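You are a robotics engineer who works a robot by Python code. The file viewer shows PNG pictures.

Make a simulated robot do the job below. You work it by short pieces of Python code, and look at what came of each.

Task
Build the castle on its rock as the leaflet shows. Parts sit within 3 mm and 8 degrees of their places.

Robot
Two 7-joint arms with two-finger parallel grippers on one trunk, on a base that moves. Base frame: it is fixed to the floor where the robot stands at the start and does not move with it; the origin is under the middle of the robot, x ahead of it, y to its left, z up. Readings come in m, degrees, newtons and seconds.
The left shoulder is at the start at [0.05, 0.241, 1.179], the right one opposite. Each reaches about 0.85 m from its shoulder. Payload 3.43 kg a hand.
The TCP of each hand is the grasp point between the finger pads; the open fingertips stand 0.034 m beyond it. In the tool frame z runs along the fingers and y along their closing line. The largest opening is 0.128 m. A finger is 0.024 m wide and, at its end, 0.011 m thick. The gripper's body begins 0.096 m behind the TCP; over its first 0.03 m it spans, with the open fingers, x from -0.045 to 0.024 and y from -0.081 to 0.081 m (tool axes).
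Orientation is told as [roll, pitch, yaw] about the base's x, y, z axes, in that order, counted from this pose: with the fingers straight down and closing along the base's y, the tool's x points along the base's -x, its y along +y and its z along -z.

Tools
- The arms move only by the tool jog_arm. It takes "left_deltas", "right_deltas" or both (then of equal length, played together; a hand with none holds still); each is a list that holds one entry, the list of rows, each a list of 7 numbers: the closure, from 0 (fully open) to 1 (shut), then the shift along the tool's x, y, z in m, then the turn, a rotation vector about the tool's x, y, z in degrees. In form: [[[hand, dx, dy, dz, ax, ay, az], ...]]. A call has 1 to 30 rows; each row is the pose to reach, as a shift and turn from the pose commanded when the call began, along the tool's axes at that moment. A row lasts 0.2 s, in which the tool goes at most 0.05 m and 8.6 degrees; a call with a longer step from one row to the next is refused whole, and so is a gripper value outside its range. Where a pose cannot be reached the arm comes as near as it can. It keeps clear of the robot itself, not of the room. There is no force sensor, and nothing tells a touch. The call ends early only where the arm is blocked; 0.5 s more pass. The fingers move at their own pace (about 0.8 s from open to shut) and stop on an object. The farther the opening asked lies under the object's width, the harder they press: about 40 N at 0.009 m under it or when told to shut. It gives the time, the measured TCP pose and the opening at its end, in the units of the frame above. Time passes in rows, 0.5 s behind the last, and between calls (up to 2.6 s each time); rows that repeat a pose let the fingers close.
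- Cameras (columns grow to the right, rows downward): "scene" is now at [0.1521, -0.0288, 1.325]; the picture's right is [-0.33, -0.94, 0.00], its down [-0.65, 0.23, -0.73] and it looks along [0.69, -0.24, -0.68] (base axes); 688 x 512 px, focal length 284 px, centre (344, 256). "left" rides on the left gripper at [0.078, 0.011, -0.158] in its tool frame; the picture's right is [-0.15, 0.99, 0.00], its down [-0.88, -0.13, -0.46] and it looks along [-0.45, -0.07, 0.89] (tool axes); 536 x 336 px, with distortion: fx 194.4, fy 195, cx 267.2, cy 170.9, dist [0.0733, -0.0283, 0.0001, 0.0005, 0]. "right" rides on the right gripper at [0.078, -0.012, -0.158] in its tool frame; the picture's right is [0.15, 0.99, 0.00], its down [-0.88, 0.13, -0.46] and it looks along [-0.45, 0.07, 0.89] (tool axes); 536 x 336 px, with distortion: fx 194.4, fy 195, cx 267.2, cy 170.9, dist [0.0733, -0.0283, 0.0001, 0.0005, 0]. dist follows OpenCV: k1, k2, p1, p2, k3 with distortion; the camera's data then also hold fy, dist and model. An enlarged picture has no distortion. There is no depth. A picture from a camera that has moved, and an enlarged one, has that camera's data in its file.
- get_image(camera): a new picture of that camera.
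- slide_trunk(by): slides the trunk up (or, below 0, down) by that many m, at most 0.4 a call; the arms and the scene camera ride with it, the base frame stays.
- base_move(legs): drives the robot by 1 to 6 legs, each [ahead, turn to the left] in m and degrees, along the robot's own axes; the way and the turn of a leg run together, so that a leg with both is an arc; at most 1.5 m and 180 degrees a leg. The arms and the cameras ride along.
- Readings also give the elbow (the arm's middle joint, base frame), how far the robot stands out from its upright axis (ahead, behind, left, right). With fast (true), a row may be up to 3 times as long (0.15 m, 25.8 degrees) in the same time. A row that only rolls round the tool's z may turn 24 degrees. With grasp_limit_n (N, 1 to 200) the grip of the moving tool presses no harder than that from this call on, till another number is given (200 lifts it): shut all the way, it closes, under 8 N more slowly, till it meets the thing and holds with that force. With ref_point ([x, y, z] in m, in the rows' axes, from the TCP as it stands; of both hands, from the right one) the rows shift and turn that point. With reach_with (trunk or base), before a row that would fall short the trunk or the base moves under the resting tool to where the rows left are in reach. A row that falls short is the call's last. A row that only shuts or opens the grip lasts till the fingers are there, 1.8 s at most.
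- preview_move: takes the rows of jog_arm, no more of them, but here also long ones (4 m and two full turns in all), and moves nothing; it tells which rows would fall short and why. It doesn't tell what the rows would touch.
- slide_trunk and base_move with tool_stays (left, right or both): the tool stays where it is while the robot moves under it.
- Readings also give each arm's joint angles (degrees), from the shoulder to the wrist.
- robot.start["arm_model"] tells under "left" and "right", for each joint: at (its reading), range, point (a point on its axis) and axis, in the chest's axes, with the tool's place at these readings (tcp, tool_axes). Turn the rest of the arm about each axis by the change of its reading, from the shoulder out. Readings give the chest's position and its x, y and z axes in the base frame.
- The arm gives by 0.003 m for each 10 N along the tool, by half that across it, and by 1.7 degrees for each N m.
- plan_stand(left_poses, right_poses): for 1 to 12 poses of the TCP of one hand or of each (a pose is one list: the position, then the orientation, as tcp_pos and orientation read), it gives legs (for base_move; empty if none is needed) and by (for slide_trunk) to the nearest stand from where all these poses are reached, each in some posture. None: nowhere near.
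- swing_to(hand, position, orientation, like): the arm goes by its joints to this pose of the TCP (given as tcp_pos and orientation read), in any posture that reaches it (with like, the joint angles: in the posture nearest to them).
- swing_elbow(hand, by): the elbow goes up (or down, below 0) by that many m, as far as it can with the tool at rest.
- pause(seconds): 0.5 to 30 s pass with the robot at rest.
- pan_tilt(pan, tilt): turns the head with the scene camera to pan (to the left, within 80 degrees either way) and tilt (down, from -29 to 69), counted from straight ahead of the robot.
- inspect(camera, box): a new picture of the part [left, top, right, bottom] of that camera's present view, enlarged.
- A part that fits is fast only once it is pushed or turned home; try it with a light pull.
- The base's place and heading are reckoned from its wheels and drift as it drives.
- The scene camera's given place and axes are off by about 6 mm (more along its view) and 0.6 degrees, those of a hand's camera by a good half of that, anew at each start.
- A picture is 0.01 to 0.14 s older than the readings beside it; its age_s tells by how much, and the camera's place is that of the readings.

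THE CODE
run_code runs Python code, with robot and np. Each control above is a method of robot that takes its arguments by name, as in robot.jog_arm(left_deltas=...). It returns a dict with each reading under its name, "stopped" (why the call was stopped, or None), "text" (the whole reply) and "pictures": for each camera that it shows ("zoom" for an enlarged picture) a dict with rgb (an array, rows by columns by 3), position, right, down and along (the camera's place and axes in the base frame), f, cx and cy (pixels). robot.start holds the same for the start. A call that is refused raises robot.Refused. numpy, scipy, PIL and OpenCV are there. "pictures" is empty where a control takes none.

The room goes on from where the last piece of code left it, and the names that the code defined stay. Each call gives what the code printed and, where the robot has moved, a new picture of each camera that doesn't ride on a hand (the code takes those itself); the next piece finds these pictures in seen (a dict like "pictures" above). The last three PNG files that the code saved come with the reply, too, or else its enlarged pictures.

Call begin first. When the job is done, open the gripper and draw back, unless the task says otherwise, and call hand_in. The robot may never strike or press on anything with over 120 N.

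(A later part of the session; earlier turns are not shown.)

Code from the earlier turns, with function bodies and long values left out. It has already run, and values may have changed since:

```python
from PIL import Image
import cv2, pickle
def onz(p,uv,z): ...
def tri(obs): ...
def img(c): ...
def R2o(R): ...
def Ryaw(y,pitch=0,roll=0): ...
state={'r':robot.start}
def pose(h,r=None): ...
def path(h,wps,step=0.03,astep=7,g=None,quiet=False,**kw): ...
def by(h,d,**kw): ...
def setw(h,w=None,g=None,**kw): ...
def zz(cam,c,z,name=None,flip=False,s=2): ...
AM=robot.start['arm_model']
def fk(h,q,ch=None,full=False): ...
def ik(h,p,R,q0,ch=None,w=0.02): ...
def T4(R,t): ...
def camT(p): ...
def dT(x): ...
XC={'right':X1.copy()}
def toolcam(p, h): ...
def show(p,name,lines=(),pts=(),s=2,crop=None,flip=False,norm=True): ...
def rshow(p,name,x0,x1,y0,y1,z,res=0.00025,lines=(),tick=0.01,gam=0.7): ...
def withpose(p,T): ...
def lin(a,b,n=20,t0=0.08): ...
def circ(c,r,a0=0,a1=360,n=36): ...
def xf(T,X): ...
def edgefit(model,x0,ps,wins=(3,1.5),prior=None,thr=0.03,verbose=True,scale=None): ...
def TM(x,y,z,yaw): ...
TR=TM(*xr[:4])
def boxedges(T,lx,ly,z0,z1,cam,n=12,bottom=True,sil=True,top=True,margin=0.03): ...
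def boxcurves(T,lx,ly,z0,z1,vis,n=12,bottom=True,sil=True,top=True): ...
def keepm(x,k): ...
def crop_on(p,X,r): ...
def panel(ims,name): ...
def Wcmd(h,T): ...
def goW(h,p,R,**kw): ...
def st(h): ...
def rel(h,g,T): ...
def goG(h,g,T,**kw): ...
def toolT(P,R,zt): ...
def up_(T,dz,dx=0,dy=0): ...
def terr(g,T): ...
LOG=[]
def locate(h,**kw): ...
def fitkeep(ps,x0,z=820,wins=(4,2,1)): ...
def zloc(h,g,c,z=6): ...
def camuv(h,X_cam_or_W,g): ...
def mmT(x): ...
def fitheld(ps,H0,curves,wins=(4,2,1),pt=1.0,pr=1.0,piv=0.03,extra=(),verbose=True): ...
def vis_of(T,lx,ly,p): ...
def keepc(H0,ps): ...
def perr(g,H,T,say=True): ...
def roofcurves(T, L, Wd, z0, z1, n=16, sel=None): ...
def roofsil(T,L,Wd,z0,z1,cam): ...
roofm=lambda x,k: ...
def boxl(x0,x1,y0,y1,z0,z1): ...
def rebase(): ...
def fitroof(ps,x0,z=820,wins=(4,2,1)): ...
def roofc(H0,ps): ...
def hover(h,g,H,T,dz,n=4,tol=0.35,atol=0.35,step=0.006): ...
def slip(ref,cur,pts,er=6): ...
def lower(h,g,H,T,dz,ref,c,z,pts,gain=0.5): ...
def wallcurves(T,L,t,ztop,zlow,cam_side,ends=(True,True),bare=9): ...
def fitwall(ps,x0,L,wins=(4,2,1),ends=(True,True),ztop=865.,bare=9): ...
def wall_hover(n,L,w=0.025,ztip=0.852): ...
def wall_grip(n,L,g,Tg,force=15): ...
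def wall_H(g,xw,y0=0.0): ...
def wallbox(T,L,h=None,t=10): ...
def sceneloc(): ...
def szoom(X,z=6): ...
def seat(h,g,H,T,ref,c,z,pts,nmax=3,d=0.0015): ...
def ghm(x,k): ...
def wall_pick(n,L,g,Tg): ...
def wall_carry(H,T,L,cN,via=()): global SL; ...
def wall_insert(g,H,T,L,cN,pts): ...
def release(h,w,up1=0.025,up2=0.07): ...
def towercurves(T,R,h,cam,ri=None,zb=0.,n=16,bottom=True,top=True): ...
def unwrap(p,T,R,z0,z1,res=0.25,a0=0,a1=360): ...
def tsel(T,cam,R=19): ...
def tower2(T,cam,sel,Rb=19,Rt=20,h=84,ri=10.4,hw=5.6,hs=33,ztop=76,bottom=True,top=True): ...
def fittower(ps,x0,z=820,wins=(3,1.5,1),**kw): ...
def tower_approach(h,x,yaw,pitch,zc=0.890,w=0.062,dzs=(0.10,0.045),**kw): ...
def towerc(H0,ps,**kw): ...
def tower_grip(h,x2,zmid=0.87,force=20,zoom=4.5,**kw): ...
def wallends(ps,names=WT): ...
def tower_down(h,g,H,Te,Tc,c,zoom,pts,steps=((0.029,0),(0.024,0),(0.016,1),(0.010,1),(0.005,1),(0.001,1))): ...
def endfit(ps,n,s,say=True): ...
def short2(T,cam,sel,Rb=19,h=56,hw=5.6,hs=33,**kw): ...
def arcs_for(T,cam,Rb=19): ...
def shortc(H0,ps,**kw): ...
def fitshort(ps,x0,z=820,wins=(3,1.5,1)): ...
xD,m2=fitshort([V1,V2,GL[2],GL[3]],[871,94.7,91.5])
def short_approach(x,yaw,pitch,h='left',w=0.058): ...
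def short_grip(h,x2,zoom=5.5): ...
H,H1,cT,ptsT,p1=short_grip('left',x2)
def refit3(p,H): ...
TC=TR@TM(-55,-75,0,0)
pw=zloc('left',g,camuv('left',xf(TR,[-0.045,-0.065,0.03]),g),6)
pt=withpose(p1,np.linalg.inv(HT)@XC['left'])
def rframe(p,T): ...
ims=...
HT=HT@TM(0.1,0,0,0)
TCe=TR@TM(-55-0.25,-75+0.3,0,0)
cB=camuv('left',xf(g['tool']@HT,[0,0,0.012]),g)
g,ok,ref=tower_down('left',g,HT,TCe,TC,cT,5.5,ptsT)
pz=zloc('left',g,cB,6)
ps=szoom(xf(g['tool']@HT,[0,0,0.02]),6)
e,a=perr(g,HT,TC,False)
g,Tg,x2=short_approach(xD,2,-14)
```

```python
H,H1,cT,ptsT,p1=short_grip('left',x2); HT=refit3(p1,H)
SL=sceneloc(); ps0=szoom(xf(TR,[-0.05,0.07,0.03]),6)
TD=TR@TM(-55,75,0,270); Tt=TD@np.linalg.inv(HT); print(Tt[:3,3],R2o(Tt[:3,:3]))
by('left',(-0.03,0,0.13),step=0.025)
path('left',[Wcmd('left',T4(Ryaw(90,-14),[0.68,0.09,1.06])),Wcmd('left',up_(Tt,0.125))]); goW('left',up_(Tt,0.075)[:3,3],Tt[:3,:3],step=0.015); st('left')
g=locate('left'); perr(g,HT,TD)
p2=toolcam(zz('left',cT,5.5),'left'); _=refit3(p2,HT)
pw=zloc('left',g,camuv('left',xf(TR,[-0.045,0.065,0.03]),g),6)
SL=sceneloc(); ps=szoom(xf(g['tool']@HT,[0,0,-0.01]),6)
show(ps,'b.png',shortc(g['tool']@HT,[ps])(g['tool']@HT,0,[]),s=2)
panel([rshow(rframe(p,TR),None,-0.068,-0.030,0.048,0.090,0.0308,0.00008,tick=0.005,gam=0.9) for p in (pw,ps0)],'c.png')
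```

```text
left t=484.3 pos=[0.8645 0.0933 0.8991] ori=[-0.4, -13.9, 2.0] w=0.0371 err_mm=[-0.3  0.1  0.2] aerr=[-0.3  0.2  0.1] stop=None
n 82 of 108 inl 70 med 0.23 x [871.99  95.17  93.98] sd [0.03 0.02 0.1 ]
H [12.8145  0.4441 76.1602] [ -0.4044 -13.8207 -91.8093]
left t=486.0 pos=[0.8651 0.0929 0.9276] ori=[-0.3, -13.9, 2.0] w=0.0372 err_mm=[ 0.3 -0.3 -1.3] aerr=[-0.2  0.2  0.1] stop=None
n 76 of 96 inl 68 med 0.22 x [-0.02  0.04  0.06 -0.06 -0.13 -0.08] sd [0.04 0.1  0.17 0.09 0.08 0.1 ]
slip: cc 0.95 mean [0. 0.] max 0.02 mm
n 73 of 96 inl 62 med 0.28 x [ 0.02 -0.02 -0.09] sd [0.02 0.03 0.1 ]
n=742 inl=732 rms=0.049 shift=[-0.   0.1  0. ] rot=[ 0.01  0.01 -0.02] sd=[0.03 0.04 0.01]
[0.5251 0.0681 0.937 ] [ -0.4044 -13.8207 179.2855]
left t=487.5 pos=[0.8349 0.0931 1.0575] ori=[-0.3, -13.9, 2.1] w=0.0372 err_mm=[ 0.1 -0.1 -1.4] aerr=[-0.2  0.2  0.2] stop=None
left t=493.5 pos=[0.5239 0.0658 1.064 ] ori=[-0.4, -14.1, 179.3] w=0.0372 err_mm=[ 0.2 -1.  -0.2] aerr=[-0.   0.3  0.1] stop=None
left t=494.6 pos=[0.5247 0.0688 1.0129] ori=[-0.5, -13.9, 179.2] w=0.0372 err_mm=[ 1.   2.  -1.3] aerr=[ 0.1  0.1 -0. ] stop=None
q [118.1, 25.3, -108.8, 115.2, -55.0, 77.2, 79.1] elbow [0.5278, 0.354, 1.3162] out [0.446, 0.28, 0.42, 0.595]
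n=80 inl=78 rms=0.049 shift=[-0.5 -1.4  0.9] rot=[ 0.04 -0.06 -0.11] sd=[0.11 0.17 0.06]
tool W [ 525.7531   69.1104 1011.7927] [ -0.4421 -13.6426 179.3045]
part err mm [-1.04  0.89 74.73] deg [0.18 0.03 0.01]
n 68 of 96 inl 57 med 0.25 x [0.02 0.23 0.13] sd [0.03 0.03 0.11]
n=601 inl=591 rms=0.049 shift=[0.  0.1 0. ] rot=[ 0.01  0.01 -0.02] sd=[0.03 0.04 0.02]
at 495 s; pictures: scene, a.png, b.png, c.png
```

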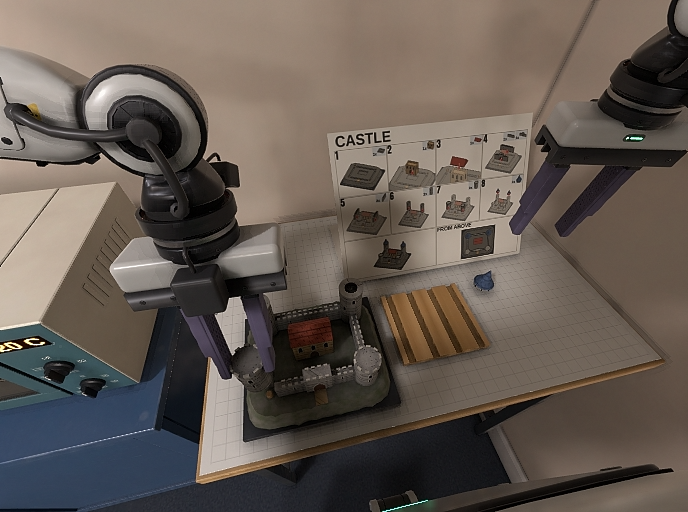

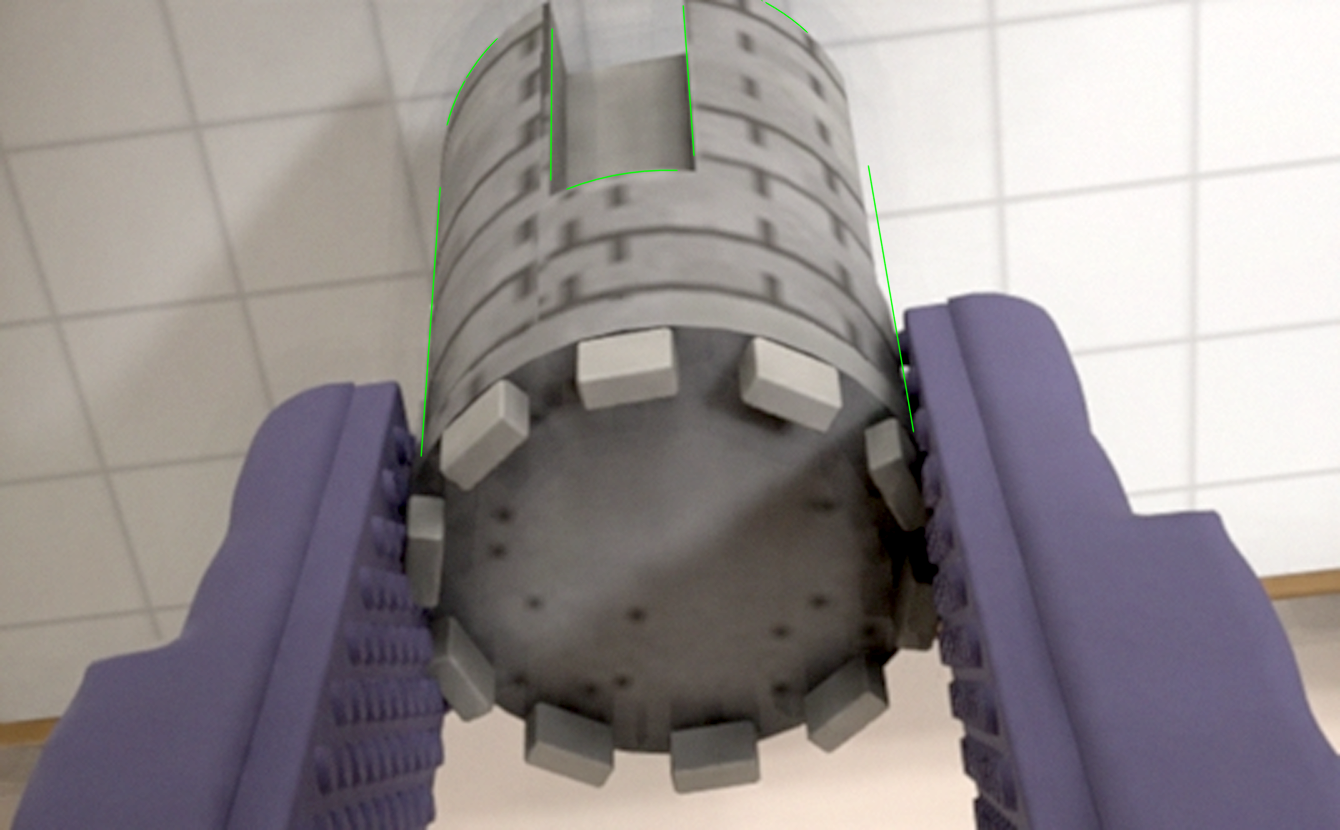

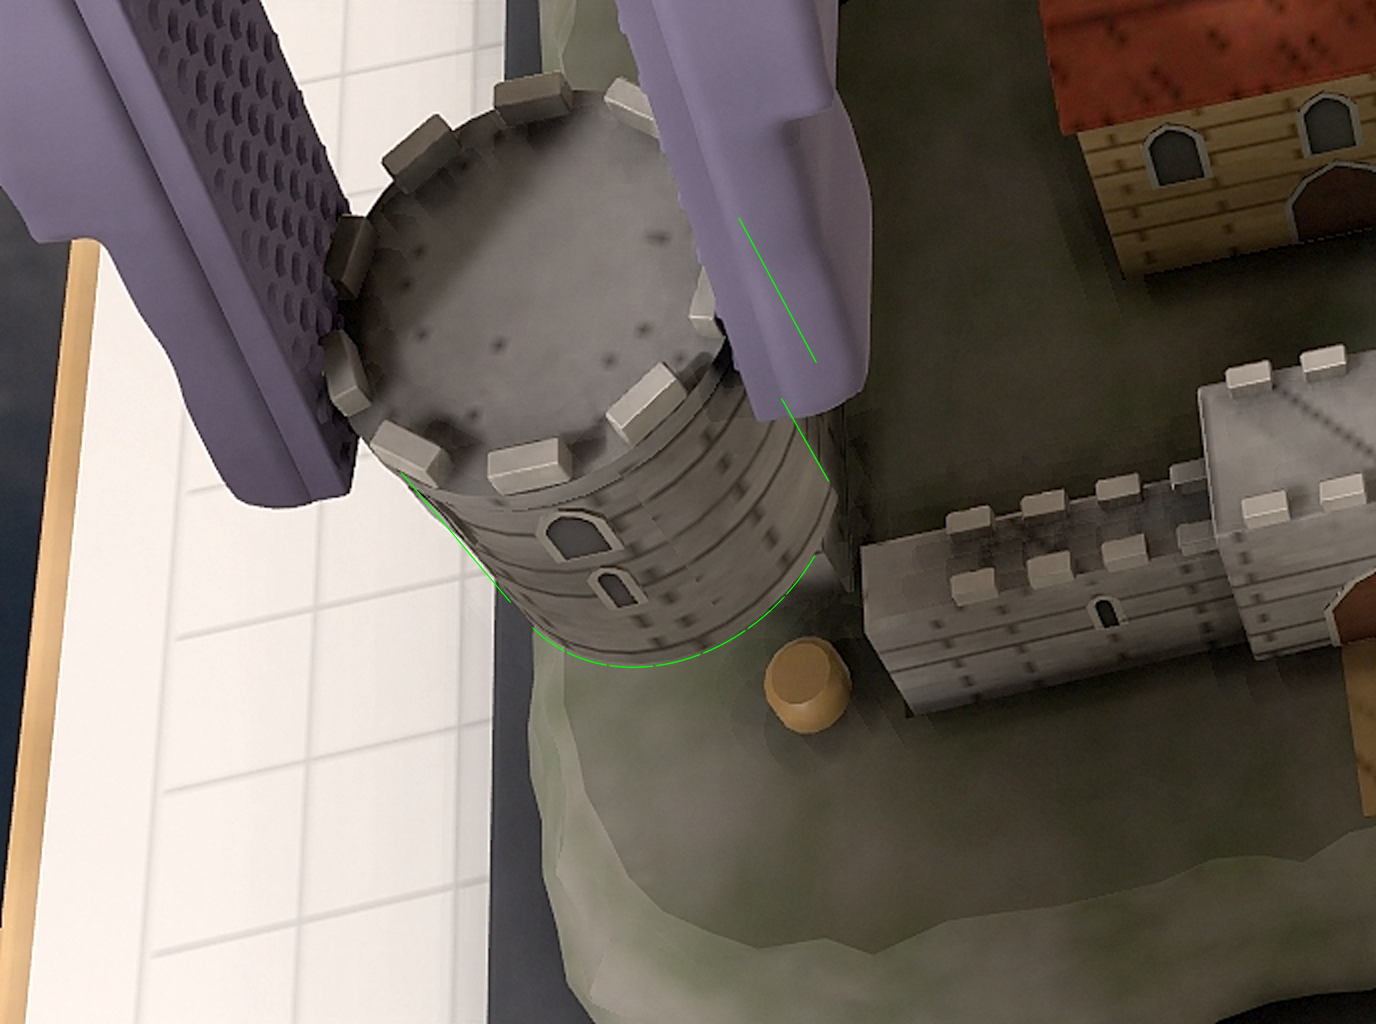

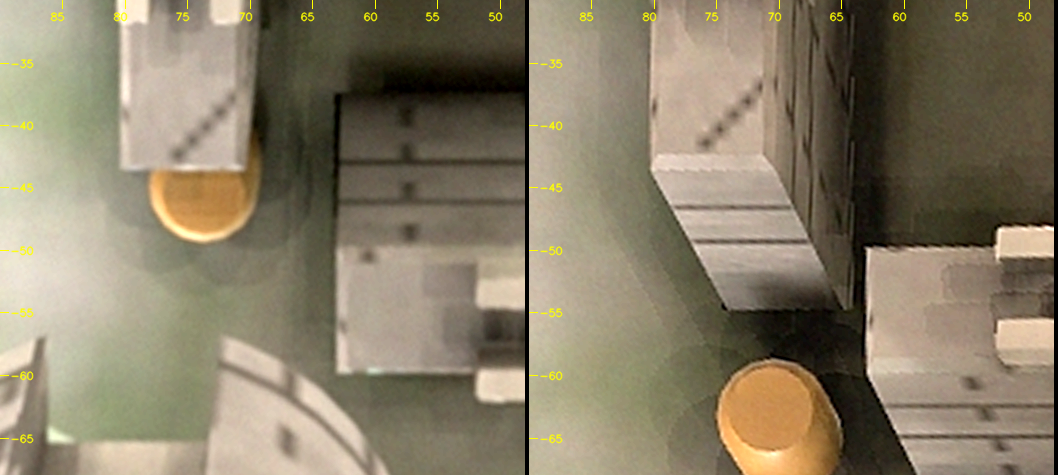

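```python
TDe=TR@TM(-55+0.15,75+0.3,0,270)
goG('left',g,up_(TDe,0.042)@np.linalg.inv(HT),step=0.008,quiet=True); g=locate('left',verbose=False); perr(g,HT,TDe)
g=hover('left',g,HT,TDe,0.0332,n=6,tol=0.35,atol=0.5)
import inspect as _i
zz('left',cT,5.5,'a.png') if False else None
```

```text
part err mm [ 0.   -0.57 41.77] deg [-0.44  0.14  0.  ]
part err mm [ 0.5   0.23 33.04] deg [ 0.07  0.05 -0.  ]
part err mm [ 0.52  0.26 33.1 ] deg [0.09 0.04 0.01]
part err mm [-0.11  0.44 33.26] deg [0.1  0.04 0.01]
part err mm [-0.08  0.37 33.28] deg [ 0.08  0.05 -0.01]
part err mm [-0.12  0.42 33.28] deg [ 0.08  0.05 -0.  ]
part err mm [-0.12  0.41 33.26] deg [0.09 0.04 0.  ]
at 502 s; pictures: scene, 1583_zoom.png, 1584_zoom.png, 1585_zoom.png
```

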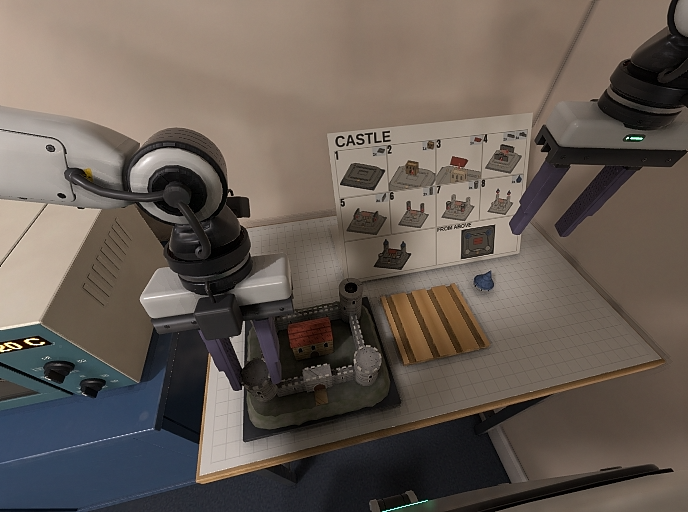

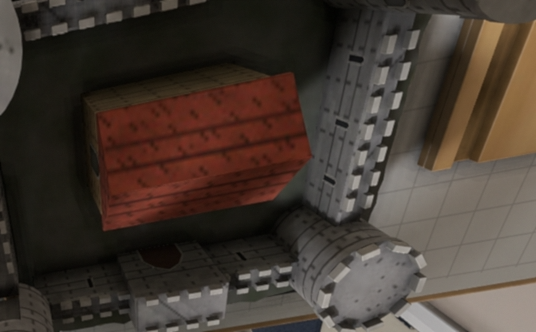

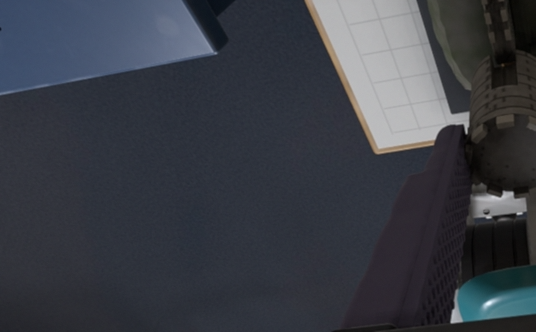

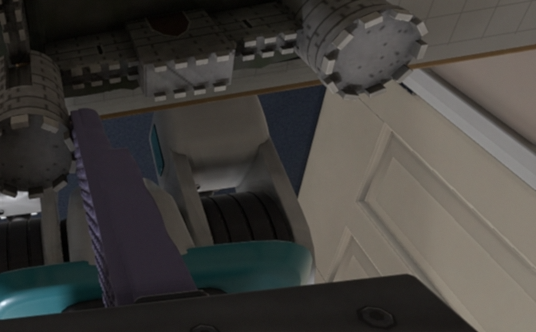

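```python
g,ok,ref=tower_down('left',g,HT,TDe,TD,cT,5.5,ptsT)
print(ok)
```

```text
part err mm [ 0.21 -0.46 28.73] deg [ 0.08  0.05 -0.01]
slip: cc 0.91 mean [-0.01  0.  ] max 0.05 mm
part err mm [ 0.12 -0.5  24.59] deg [ 0.08  0.03 -0.  ]
slip: cc 0.91 mean [-0.01  0.  ] max 0.03 mm
part err mm [-0.18  0.36 16.47] deg [ 0.09  0.04 -0.01]
slip: cc 0.85 mean [-0.02 -0.01] max 0.05 mm
part err mm [-0.44  0.45  9.5 ] deg [ 0.1   0.04 -0.  ]
slip: cc 0.80 mean [-0.02 -0.01] max 0.05 mm
part err mm [ 0.04 -0.23  4.55] deg [ 0.1   0.05 -0.01]
slip: cc 0.78 mean [-0.03 -0.01] max 0.07 mm
part err mm [-0.08 -0.15  0.85] deg [ 0.1   0.05 -0.01]
slip: cc 0.78 mean [-0.02 -0.01] max 0.07 mm
True
at 511 s; pictures: scene, 1627_zoom.png, 1628_zoom.png, 1629_zoom.png
```

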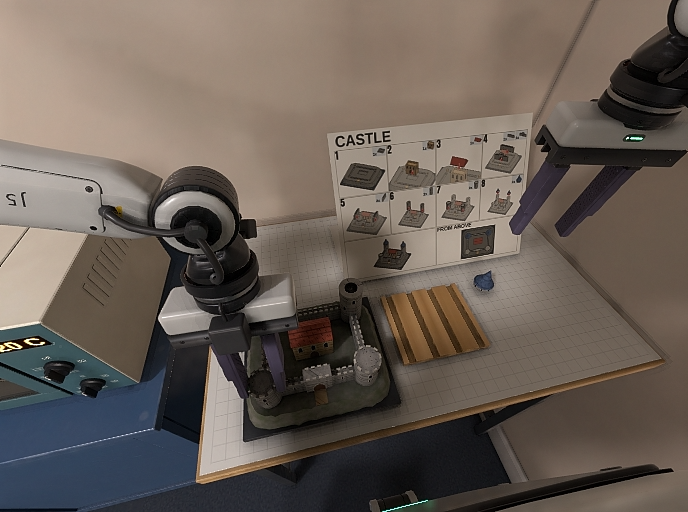

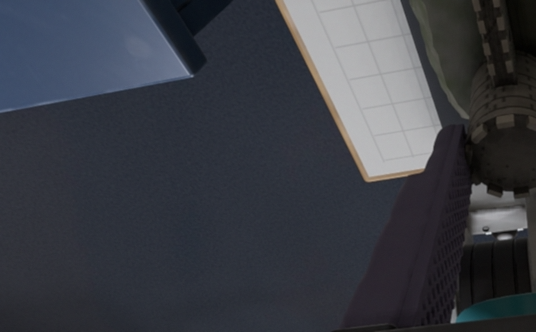

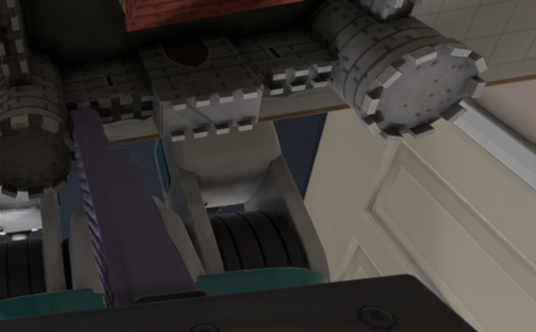

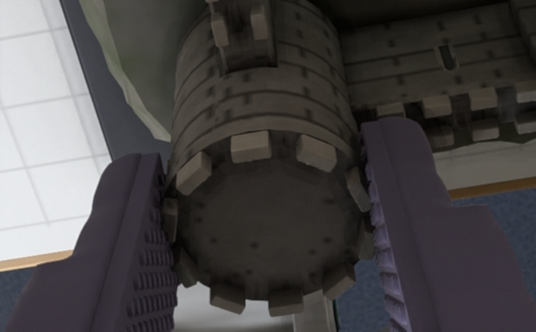

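```python
g=seat('left',g,HT,TD,ref,cT,5.5,ptsT)
e,a=perr(g,HT,TD)
if abs(e[2])<0.6:
    release('left',0.053,0.03,0.085)
    g=locate('left')
    print(pose('left'))
```

```text
part err mm [-0.1  -0.16 -0.03] deg [ 0.08  0.07 -0.01]
slip: cc 0.78 mean [-0.02 -0.01] max 0.07 mm
part err mm [-0.08 -0.15 -0.05] deg [ 0.03  0.07 -0.02]
slip: cc 0.79 mean [-0.02 -0.  ] max 0.08 mm
part err mm [-0.08 -0.15 -0.05] deg [ 0.03  0.07 -0.02]
left t=514.0 pos=[0.5236 0.0666 0.9375] ori=[-0.4, -13.8, 179.2] w=0.0531 err_mm=[ 0.8  0.3 -1.3] aerr=[0.2 0.1 0. ] stop=None
left t=516.8 pos=[0.5224 0.0676 1.054 ] ori=[-0.4, -13.8, 179.2] w=0.0531 err_mm=[-0.4  1.3  0.2] aerr=[0.2 0.1 0. ] stop=None
n=96 inl=96 rms=0.038 shift=[ 1.  -0.7 -0.9] rot=[ 0.05  0.04 -0.03] sd=[0.1  0.17 0.06]
tool W [ 524.654    68.4394 1051.1682] [ -0.455  -13.845  179.2871]
(array([0.5224, 0.0676, 1.0541]), array([[ 0.971 , -0.0156, -0.2384],
       [-0.0136, -0.9999,  0.0103],
       [-0.2385, -0.0068, -0.9711]]))
at 517 s; pictures: scene, 1651_zoom.png, 1652_zoom.png, 1653_zoom.png
```

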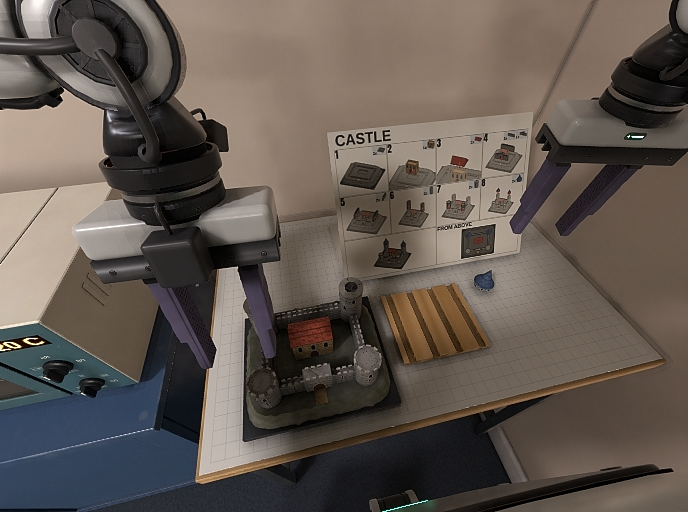

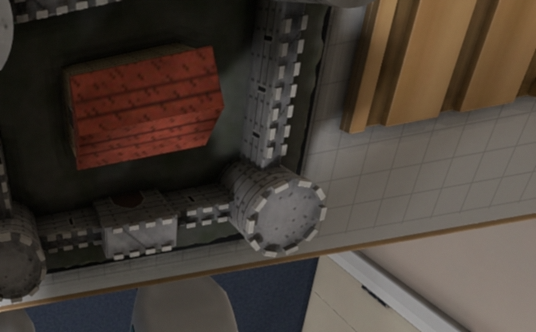

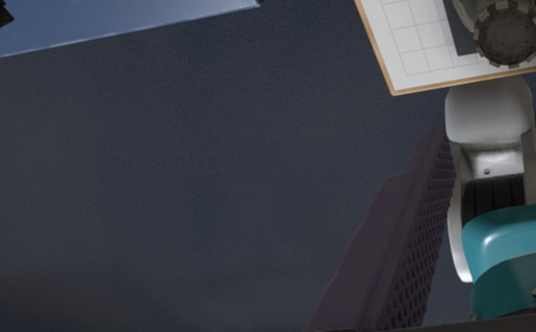

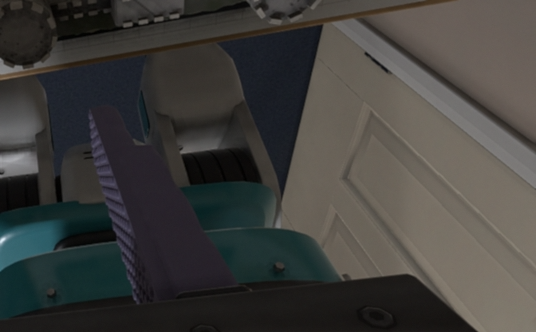

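```python
goW('left',(0.53,0.12,1.14),Ryaw(170,-5),quiet=True)
goW('left',(0.54,0.28,1.15),Ryaw(90,-5),quiet=True)
goW('left',(0.54,0.30,1.15),Ryaw(10,-5)); st('left')
g=locate('right')
c1=np.array([0.665,-0.372,0.845])
p1=zloc('right',g,camuv('right',c1,g),6)
a=show(p1,'a.png',s=3)
```

```text
left t=524.1 pos=[0.5396 0.2988 1.1521] ori=[-0.3, -4.8, 9.9] w=0.0531 err_mm=[ 0.6  0.1 -0. ] aerr=[-0.3  0.1 -0. ] stop=None
q [118.8, 70.4, -78.7, 123.2, -63.4, 113.4, -110.6] elbow [0.3782, 0.523, 1.2497] out [0.442, 0.28, 0.591, 0.595]
n=514 inl=513 rms=0.048 shift=[ 0.5 -0.7 -0.4] rot=[0.02 0.16 0.12] sd=[0.02 0.04 0.01]
tool W [ 619.4735 -361.1174 1061.1396] [ -0.1192  -5.0353 -14.9732]
at 525 s; pictures: scene, a.png
```

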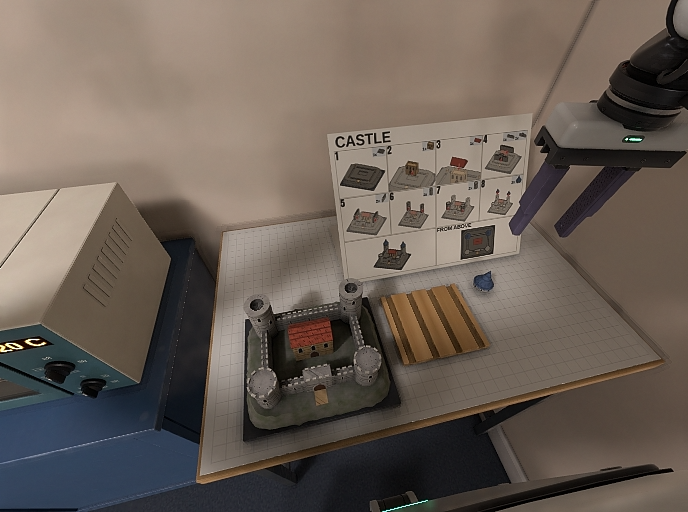

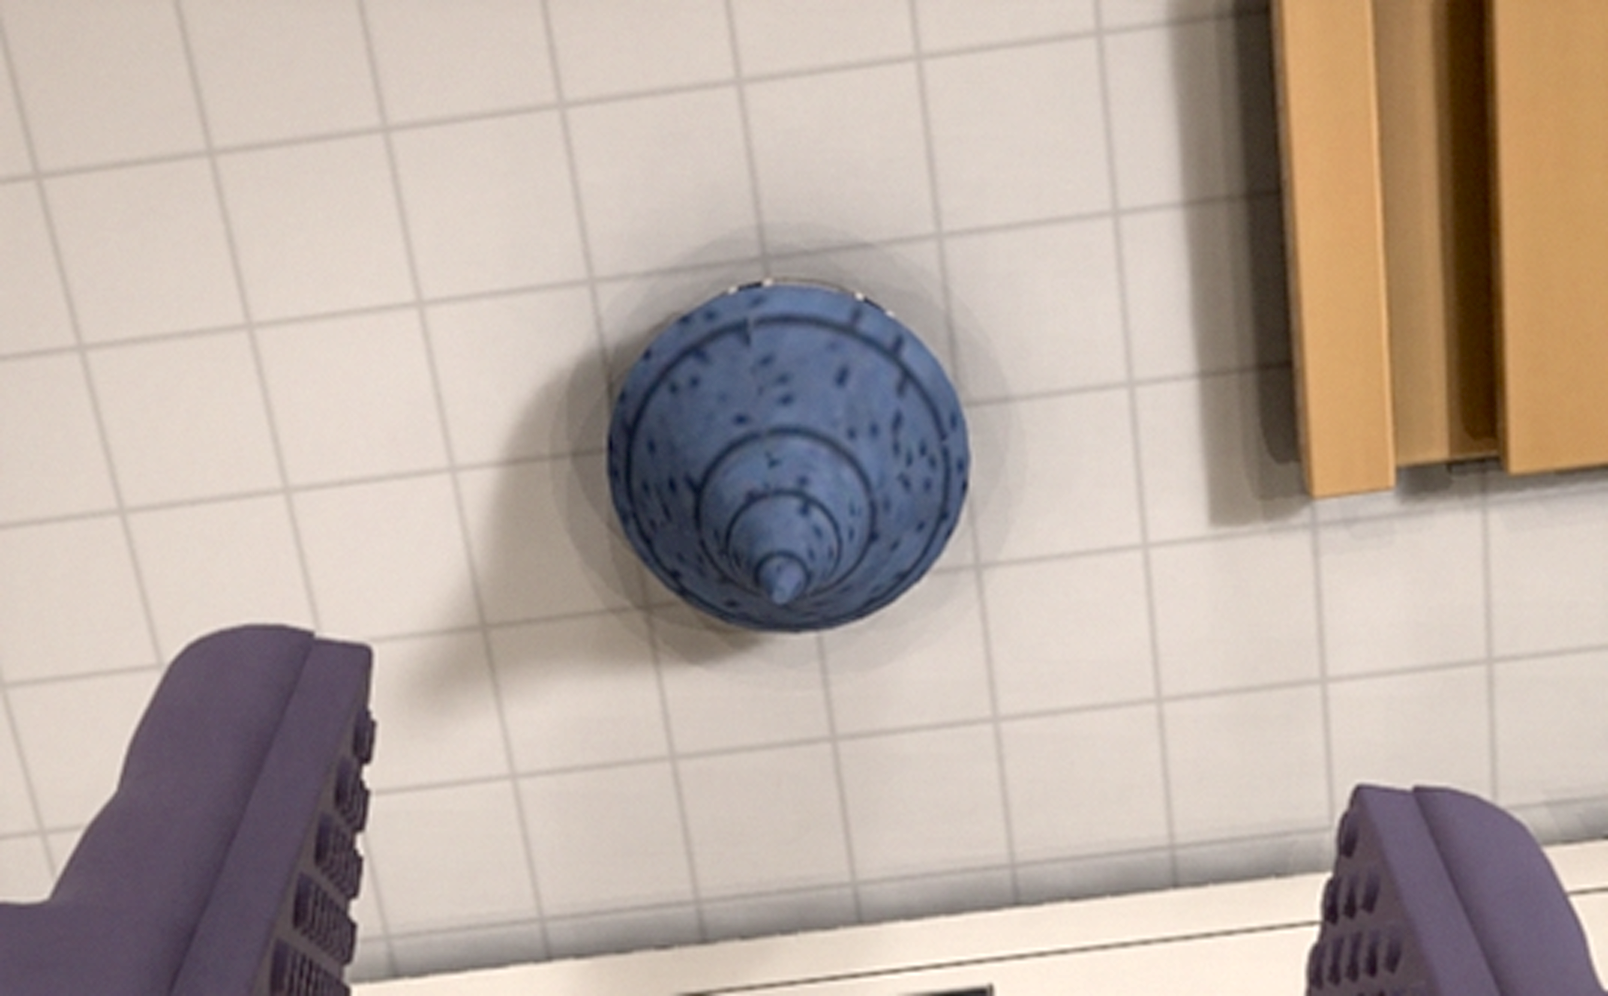

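```python
print(AM['right']['range']); st('right')
for P,R in [((0.58,-0.36,0.90),Ryaw(-15,-20)),((0.60,-0.33,0.895),Ryaw(-75,-35))]:
    p,RR=Wcmd('right',T4(R,P)); q,e,m=ik('right',p,RR,state['r']['right_joint angles']); print(np.round(q),e,m,fk('right',q,None,True)[2][3])
    print('cam',xf(T4(R,P)@XC['right'],[0,0,0]))
```

```text
[[-66.0, 170.0], [-23.0, 147.0], [-147.0, 147.0], [2.0, 144.0], [-164.0, 164.0], [-115.0, 115.0], [-172.0, 172.0]]
q [114.0, 72.8, -96.4, 113.4, -81.1, 99.6, -124.6] elbow [0.3667, -0.5336, 1.2321] out [0.442, 0.28, 0.591, 0.595]
[  47.   87.  -61.  137. -121.   73. -112.] 0.0002940525432407398 7.296388244268144 [ 0.2917 -0.5518  1.1721]
cam [ 0.453  -0.3392  1.0242]
[ 100.   48. -122.  125. -115.   98.  -26.] 0.00018546565644474727 17.24871550952865 [ 0.4823 -0.4626  1.2139]
cam [ 0.5473 -0.1828  0.9818]
at 525 s; pictures: none, as the robot has not moved
```

```python
PC1=[p1]
goW('right',(0.60,-0.33,1.0),Ryaw(-70,-30),quiet=True)
goW('right',(0.585,-0.325,0.895),Ryaw(-70,-40),step=0.02); st('right')
g=locate('right')
p2=zloc('right',g,camuv('right',c1,g),6); PC1.append(p2)
a=show(p2,'a.png',s=3,flip=True)
```

```text
right t=528.4 pos=[ 0.5837 -0.3271  0.8978] ori=[-0.3, -40.0, -70.0] w=0.0562 err_mm=[ 0.8 -0.7  0.7] aerr=[-0.1  0.2 -0.1] stop=None
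q [94.1, 46.7, -118.9, 129.9, -121.3, 105.4, -24.1] elbow [0.4898, -0.4587, 1.1913] out [0.416, 0.28, 0.591, 0.524]
n=310 inl=306 rms=0.076 shift=[-0.1 -0.4 -0.2] rot=[-0.04  0.05 -0.04] sd=[0.02 0.02 0.02]
tool W [ 585.7041 -326.0045  895.5862] [ -0.3824 -40.0183 -69.7889]
at 529 s; pictures: scene, a.png
```

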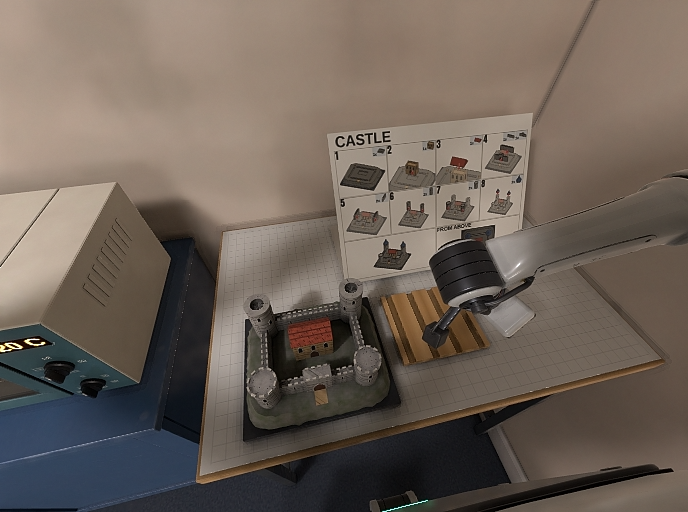

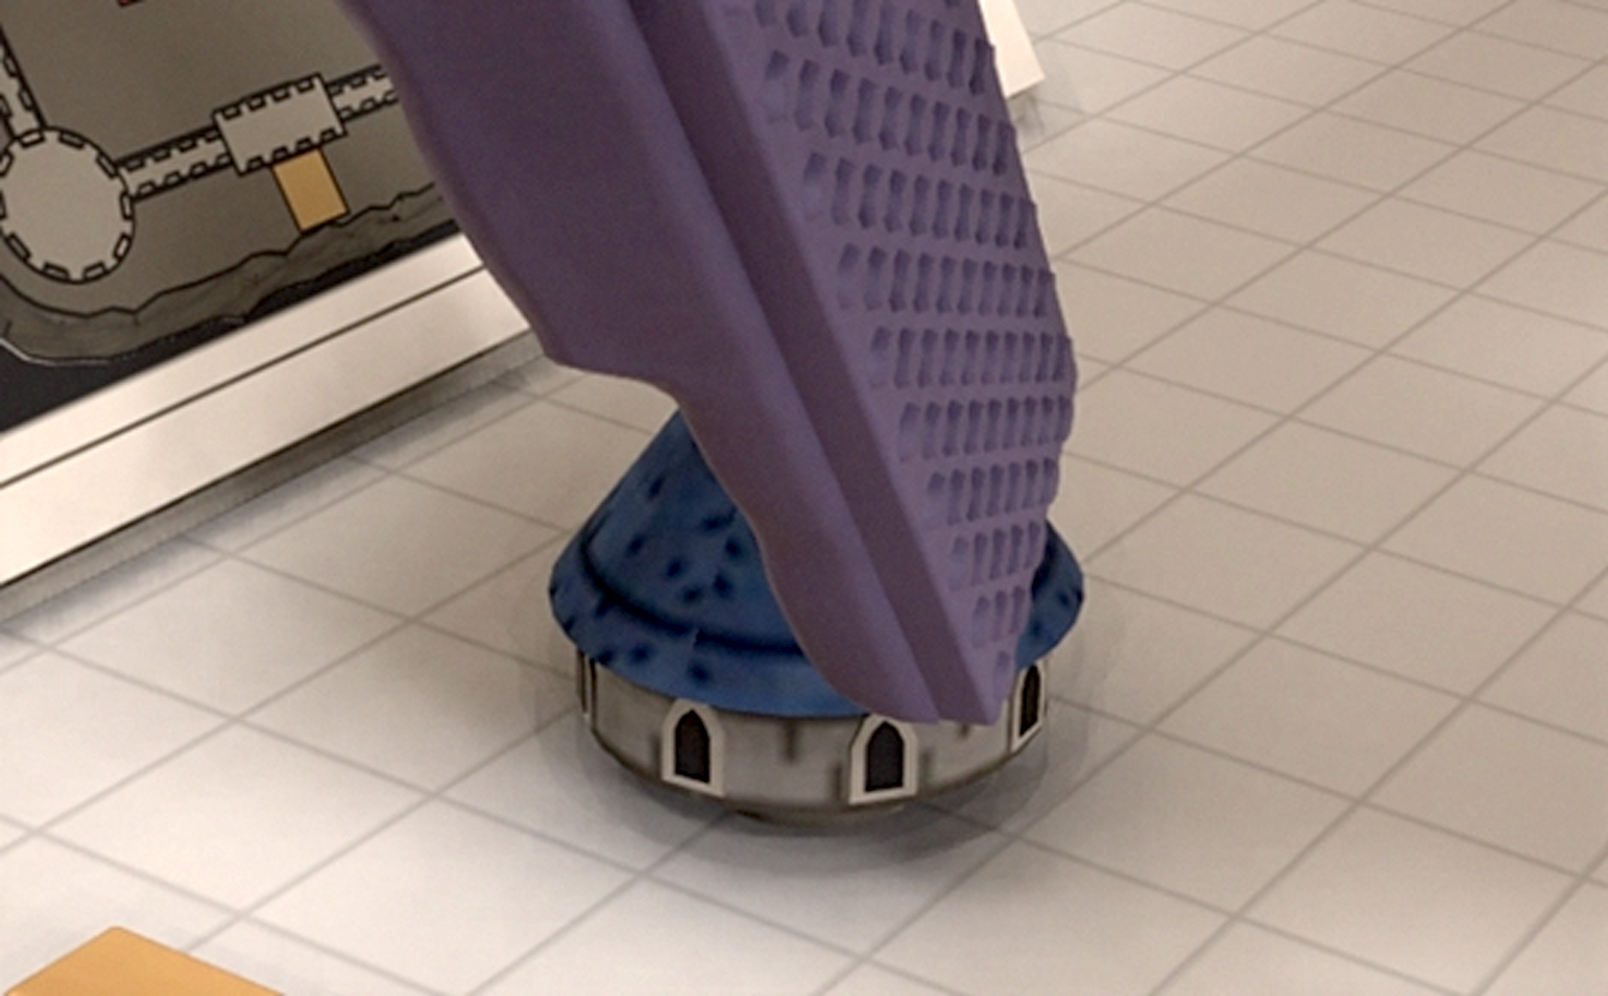

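```python
setw('right',0.012)
g=locate('right')
p2=zloc('right',g,camuv('right',c1,g),6); PC1[1]=p2
a=show(p2,'a.png',s=3,flip=True)
```

```text
right t=531.0 pos=[ 0.5839 -0.327   0.8979] ori=[-0.3, -40.0, -70.0] w=0.0124 err_mm=[ 1.  -0.6  0.8] aerr=[-0.1  0.2 -0.1] stop=None
n=262 inl=257 rms=0.068 shift=[-0.5 -0.5 -0.2] rot=[-0.05  0.02  0.05] sd=[0.02 0.02 0.02]
tool W [ 585.7167 -326.0813  895.6394] [ -0.3459 -40.0378 -69.8201]
at 532 s; pictures: scene, a.png
```

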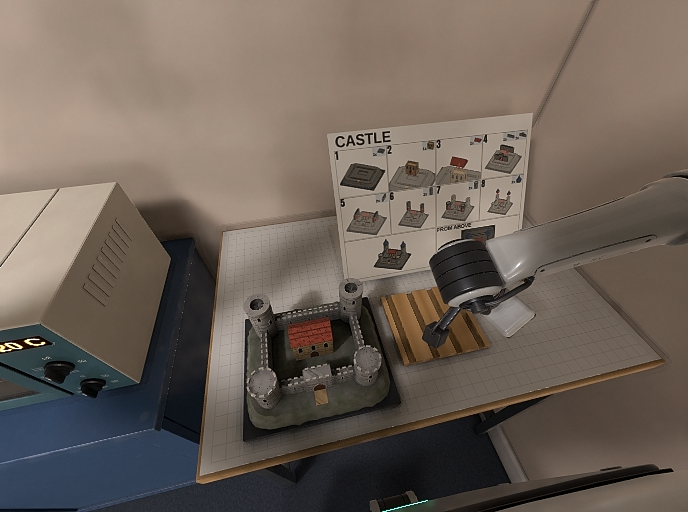

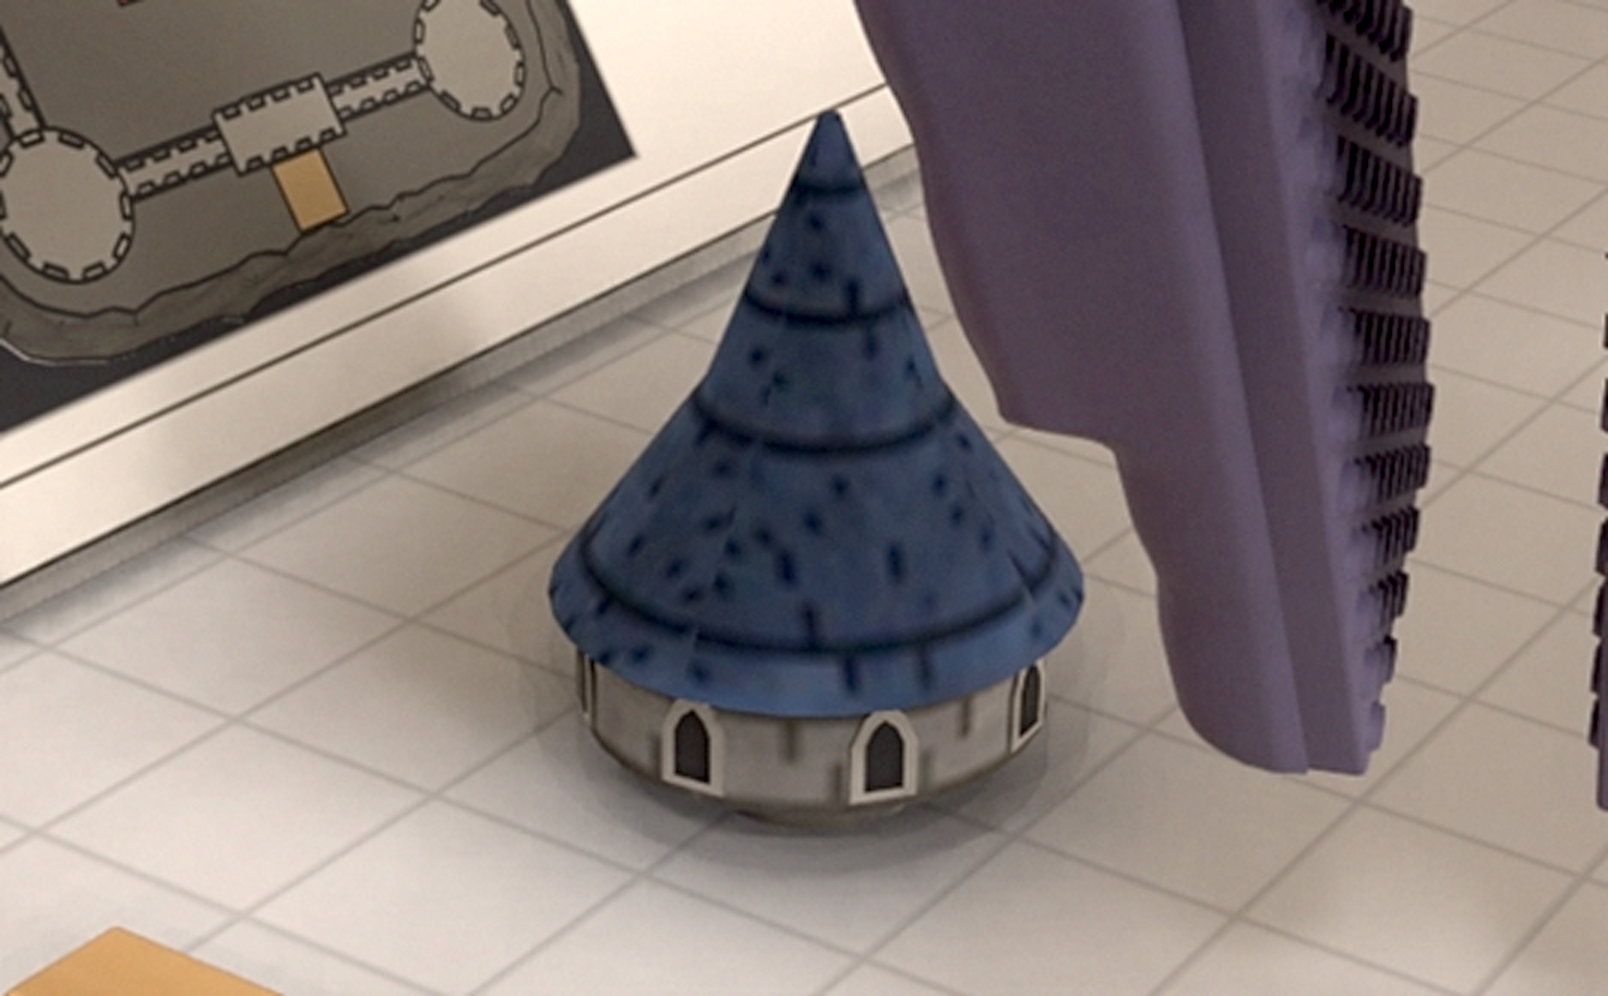

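```python
def unflip(u,v,s=3): return (535-((u+0.5)/s-0.5),335-((v+0.5)/s-0.5))
X,res=tri([(p1,((781+.5)/3-.5,(596+.5)/3-.5)),(p2,unflip(828,113))]); print(X*1000,res*1000)
def sil(c,r0,z0,r1,z1,n=10):
    # silhouette lines of a frustum seen from c (part frame, mm)
    az=np.arctan2(c[1],c[0]); d=np.hypot(c[0],c[1]); rc=r0+(r1-r0)*(c[2]-z0)/(z1-z0)
    if abs(rc)>0.97*d: return []
    ha=np.arccos(rc/d)
    return [lin((r0*np.cos(a),r0*np.sin(a),z0),(r1*np.cos(a),r1*np.sin(a),z1),n) for a in (az-ha,az+ha)]
def m(x,k):
    T=TM(x[0],x[1],820,0); c=xf(np.linalg.inv(T),PC1[k]['position'])*1000; az=np.degrees(np.arctan2(c[1],c[0]))
    Re,ze,Rd,zd,Rm,zm,Rt,zt=x[2:10]
    if k==0: cs=[circ((0,0,ze),Re,az+30,az+330,50)]
    else:
        cs=[circ((0,0,ze),Re,az-100,az+100,40),circ((0,0,zd),Rd,az-78,az-30,12),circ((0,0,zd),Rd,az+30,az+78,12)]+sil(c,Re,ze,Rm,zm)+sil(c,Rm,zm,Rt,zt)+sil(c,Rd,zd,Rd,zd+6,5)
    return [xf(T,q/1000) for q in cs]
x0=np.array([X[0]*1000,X[1]*1000,20.3,17.5,18,7,9,35,0.7,56.6])
xc=edgefit(m,x0,PC1,wins=(6,3,1.5),prior=lambda x:(x-x0)*np.array([0,0,0,0,0,0,0,0.1,0,3]))
panel([show(p,None,m(xc,k),s=3,crop=(140,10,400,336)) for k,p in enumerate(PC1)],'a.png')
for u,v in [(812,824),(740,812),(890,812)]:
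    P=onz(p2,unflip(u,v),0.82)*1000; print(np.hypot(*(P[:2]-xc[:2])))
```

```text
[ 663.6502 -373.7024  877.2129] [0.2098 0.2098]
n 166 of 164 inl 149 med 0.13 x [ 663.96 -374.     20.37   17.1    17.37    7.52    8.9    34.24    0.53   56.6 ] sd [0.02 0.02 0.01 0.04 0.04 0.06 0.1  0.19 0.05 0.1 ]
6.098656401712202
7.212711226396749
7.2401886431822104
at 532 s; pictures: a.png
```

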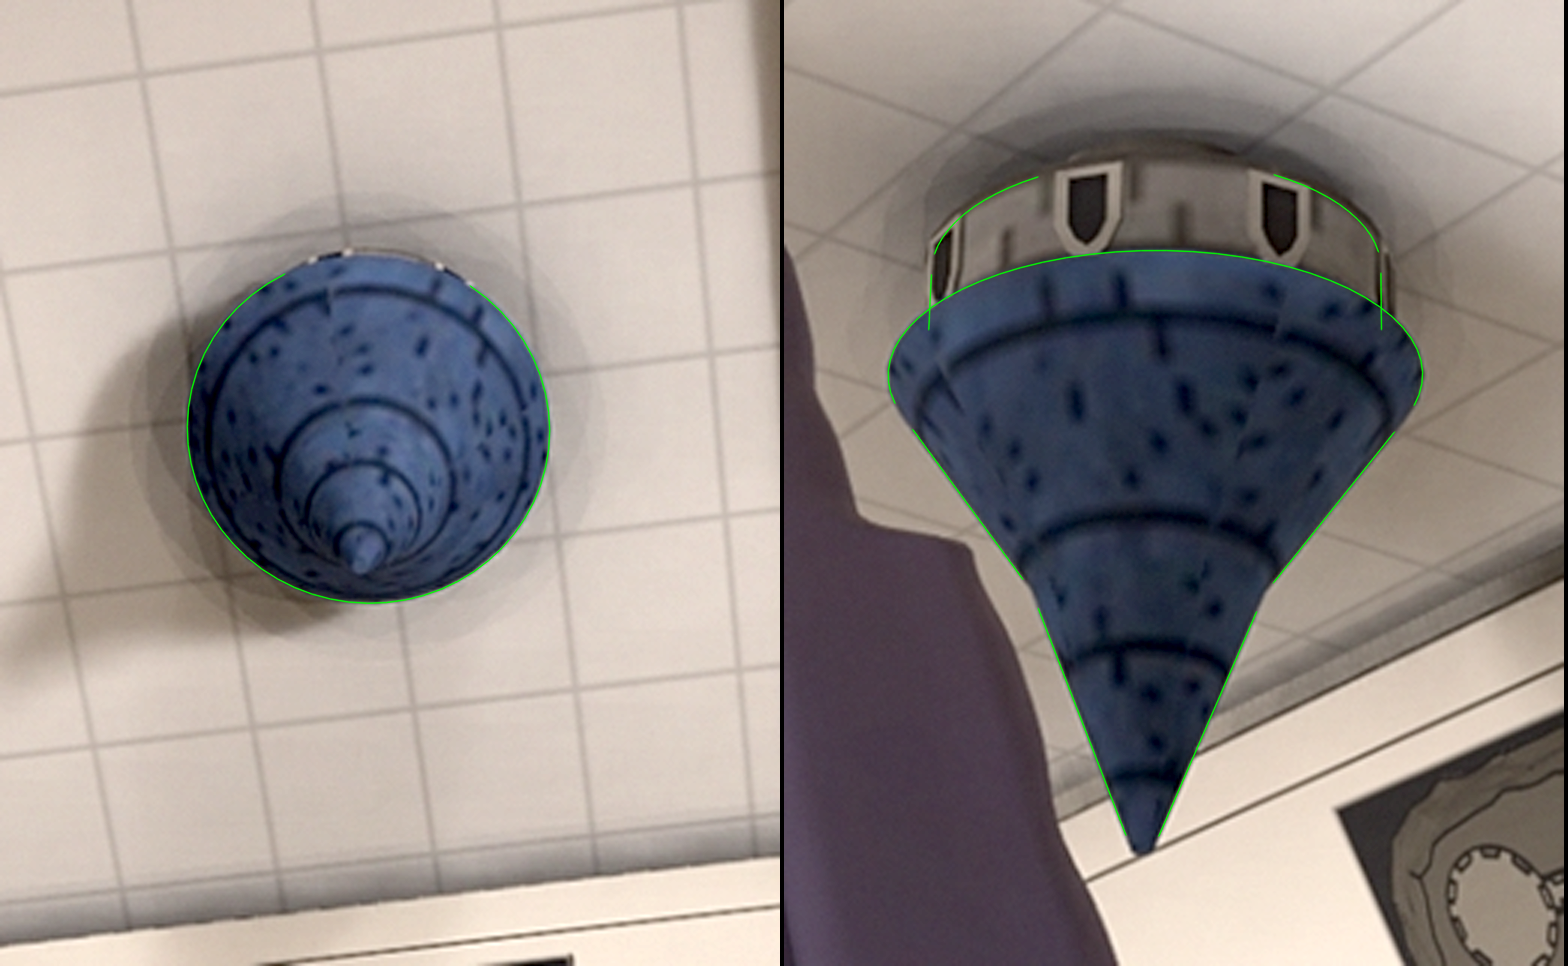

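```python
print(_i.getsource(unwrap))
def leaf(y,z): return np.array([0.733+(z-0.827)*0.58,y,z])
goW('right',(0.60,-0.30,1.02),Ryaw(-30,-35),quiet=True)
goW('right',(0.66,-0.29,1.02),Ryaw(0,-35))
g=locate('right')
Image.fromarray(cv2.resize(img('right')['rgb'][::-1,::-1],None,fx=2,fy=2,interpolation=cv2.INTER_CUBIC)).save('b.png')
```

```text
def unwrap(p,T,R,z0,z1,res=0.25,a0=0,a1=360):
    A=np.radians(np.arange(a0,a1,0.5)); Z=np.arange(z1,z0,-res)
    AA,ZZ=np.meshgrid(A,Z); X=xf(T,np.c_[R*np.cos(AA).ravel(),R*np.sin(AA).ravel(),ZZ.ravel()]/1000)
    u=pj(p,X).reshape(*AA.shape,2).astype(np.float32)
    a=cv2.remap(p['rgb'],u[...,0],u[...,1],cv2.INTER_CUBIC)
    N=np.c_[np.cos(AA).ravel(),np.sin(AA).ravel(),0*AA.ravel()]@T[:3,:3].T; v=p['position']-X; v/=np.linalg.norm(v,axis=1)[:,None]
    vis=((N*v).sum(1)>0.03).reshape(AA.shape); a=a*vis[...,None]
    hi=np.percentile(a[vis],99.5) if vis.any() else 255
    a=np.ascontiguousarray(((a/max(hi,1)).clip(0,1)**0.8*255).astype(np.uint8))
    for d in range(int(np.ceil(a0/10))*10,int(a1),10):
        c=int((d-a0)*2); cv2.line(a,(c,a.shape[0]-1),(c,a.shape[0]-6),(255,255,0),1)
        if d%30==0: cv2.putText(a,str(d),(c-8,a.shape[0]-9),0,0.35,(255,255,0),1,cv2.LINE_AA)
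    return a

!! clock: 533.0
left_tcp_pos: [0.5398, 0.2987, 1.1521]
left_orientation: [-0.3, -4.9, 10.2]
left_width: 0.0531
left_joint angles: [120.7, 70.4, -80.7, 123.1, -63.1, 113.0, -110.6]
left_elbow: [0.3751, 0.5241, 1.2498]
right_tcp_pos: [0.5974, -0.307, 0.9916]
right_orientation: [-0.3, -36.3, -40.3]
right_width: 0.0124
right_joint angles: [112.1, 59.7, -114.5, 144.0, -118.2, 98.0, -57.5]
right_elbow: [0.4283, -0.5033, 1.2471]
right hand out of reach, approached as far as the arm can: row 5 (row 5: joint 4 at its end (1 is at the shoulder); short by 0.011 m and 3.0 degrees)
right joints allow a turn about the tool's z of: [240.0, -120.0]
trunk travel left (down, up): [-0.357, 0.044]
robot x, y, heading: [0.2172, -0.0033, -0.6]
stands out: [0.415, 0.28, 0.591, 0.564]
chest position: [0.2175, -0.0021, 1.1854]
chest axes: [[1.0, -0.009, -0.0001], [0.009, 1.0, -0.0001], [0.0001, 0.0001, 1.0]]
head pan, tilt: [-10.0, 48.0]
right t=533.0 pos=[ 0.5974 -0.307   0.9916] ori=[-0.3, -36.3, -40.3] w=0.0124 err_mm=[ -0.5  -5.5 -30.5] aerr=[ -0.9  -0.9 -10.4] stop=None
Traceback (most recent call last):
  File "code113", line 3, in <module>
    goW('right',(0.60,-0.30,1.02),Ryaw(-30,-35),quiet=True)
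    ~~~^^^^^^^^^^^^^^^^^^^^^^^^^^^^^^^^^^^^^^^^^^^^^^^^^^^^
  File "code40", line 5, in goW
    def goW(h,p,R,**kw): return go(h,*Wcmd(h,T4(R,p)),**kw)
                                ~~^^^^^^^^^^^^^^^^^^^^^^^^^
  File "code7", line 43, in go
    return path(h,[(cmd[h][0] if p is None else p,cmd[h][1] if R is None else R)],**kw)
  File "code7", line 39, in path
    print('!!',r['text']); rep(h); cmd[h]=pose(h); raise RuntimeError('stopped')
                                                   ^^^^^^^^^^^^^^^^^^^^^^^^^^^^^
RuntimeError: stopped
at 533 s; pictures: scene
```

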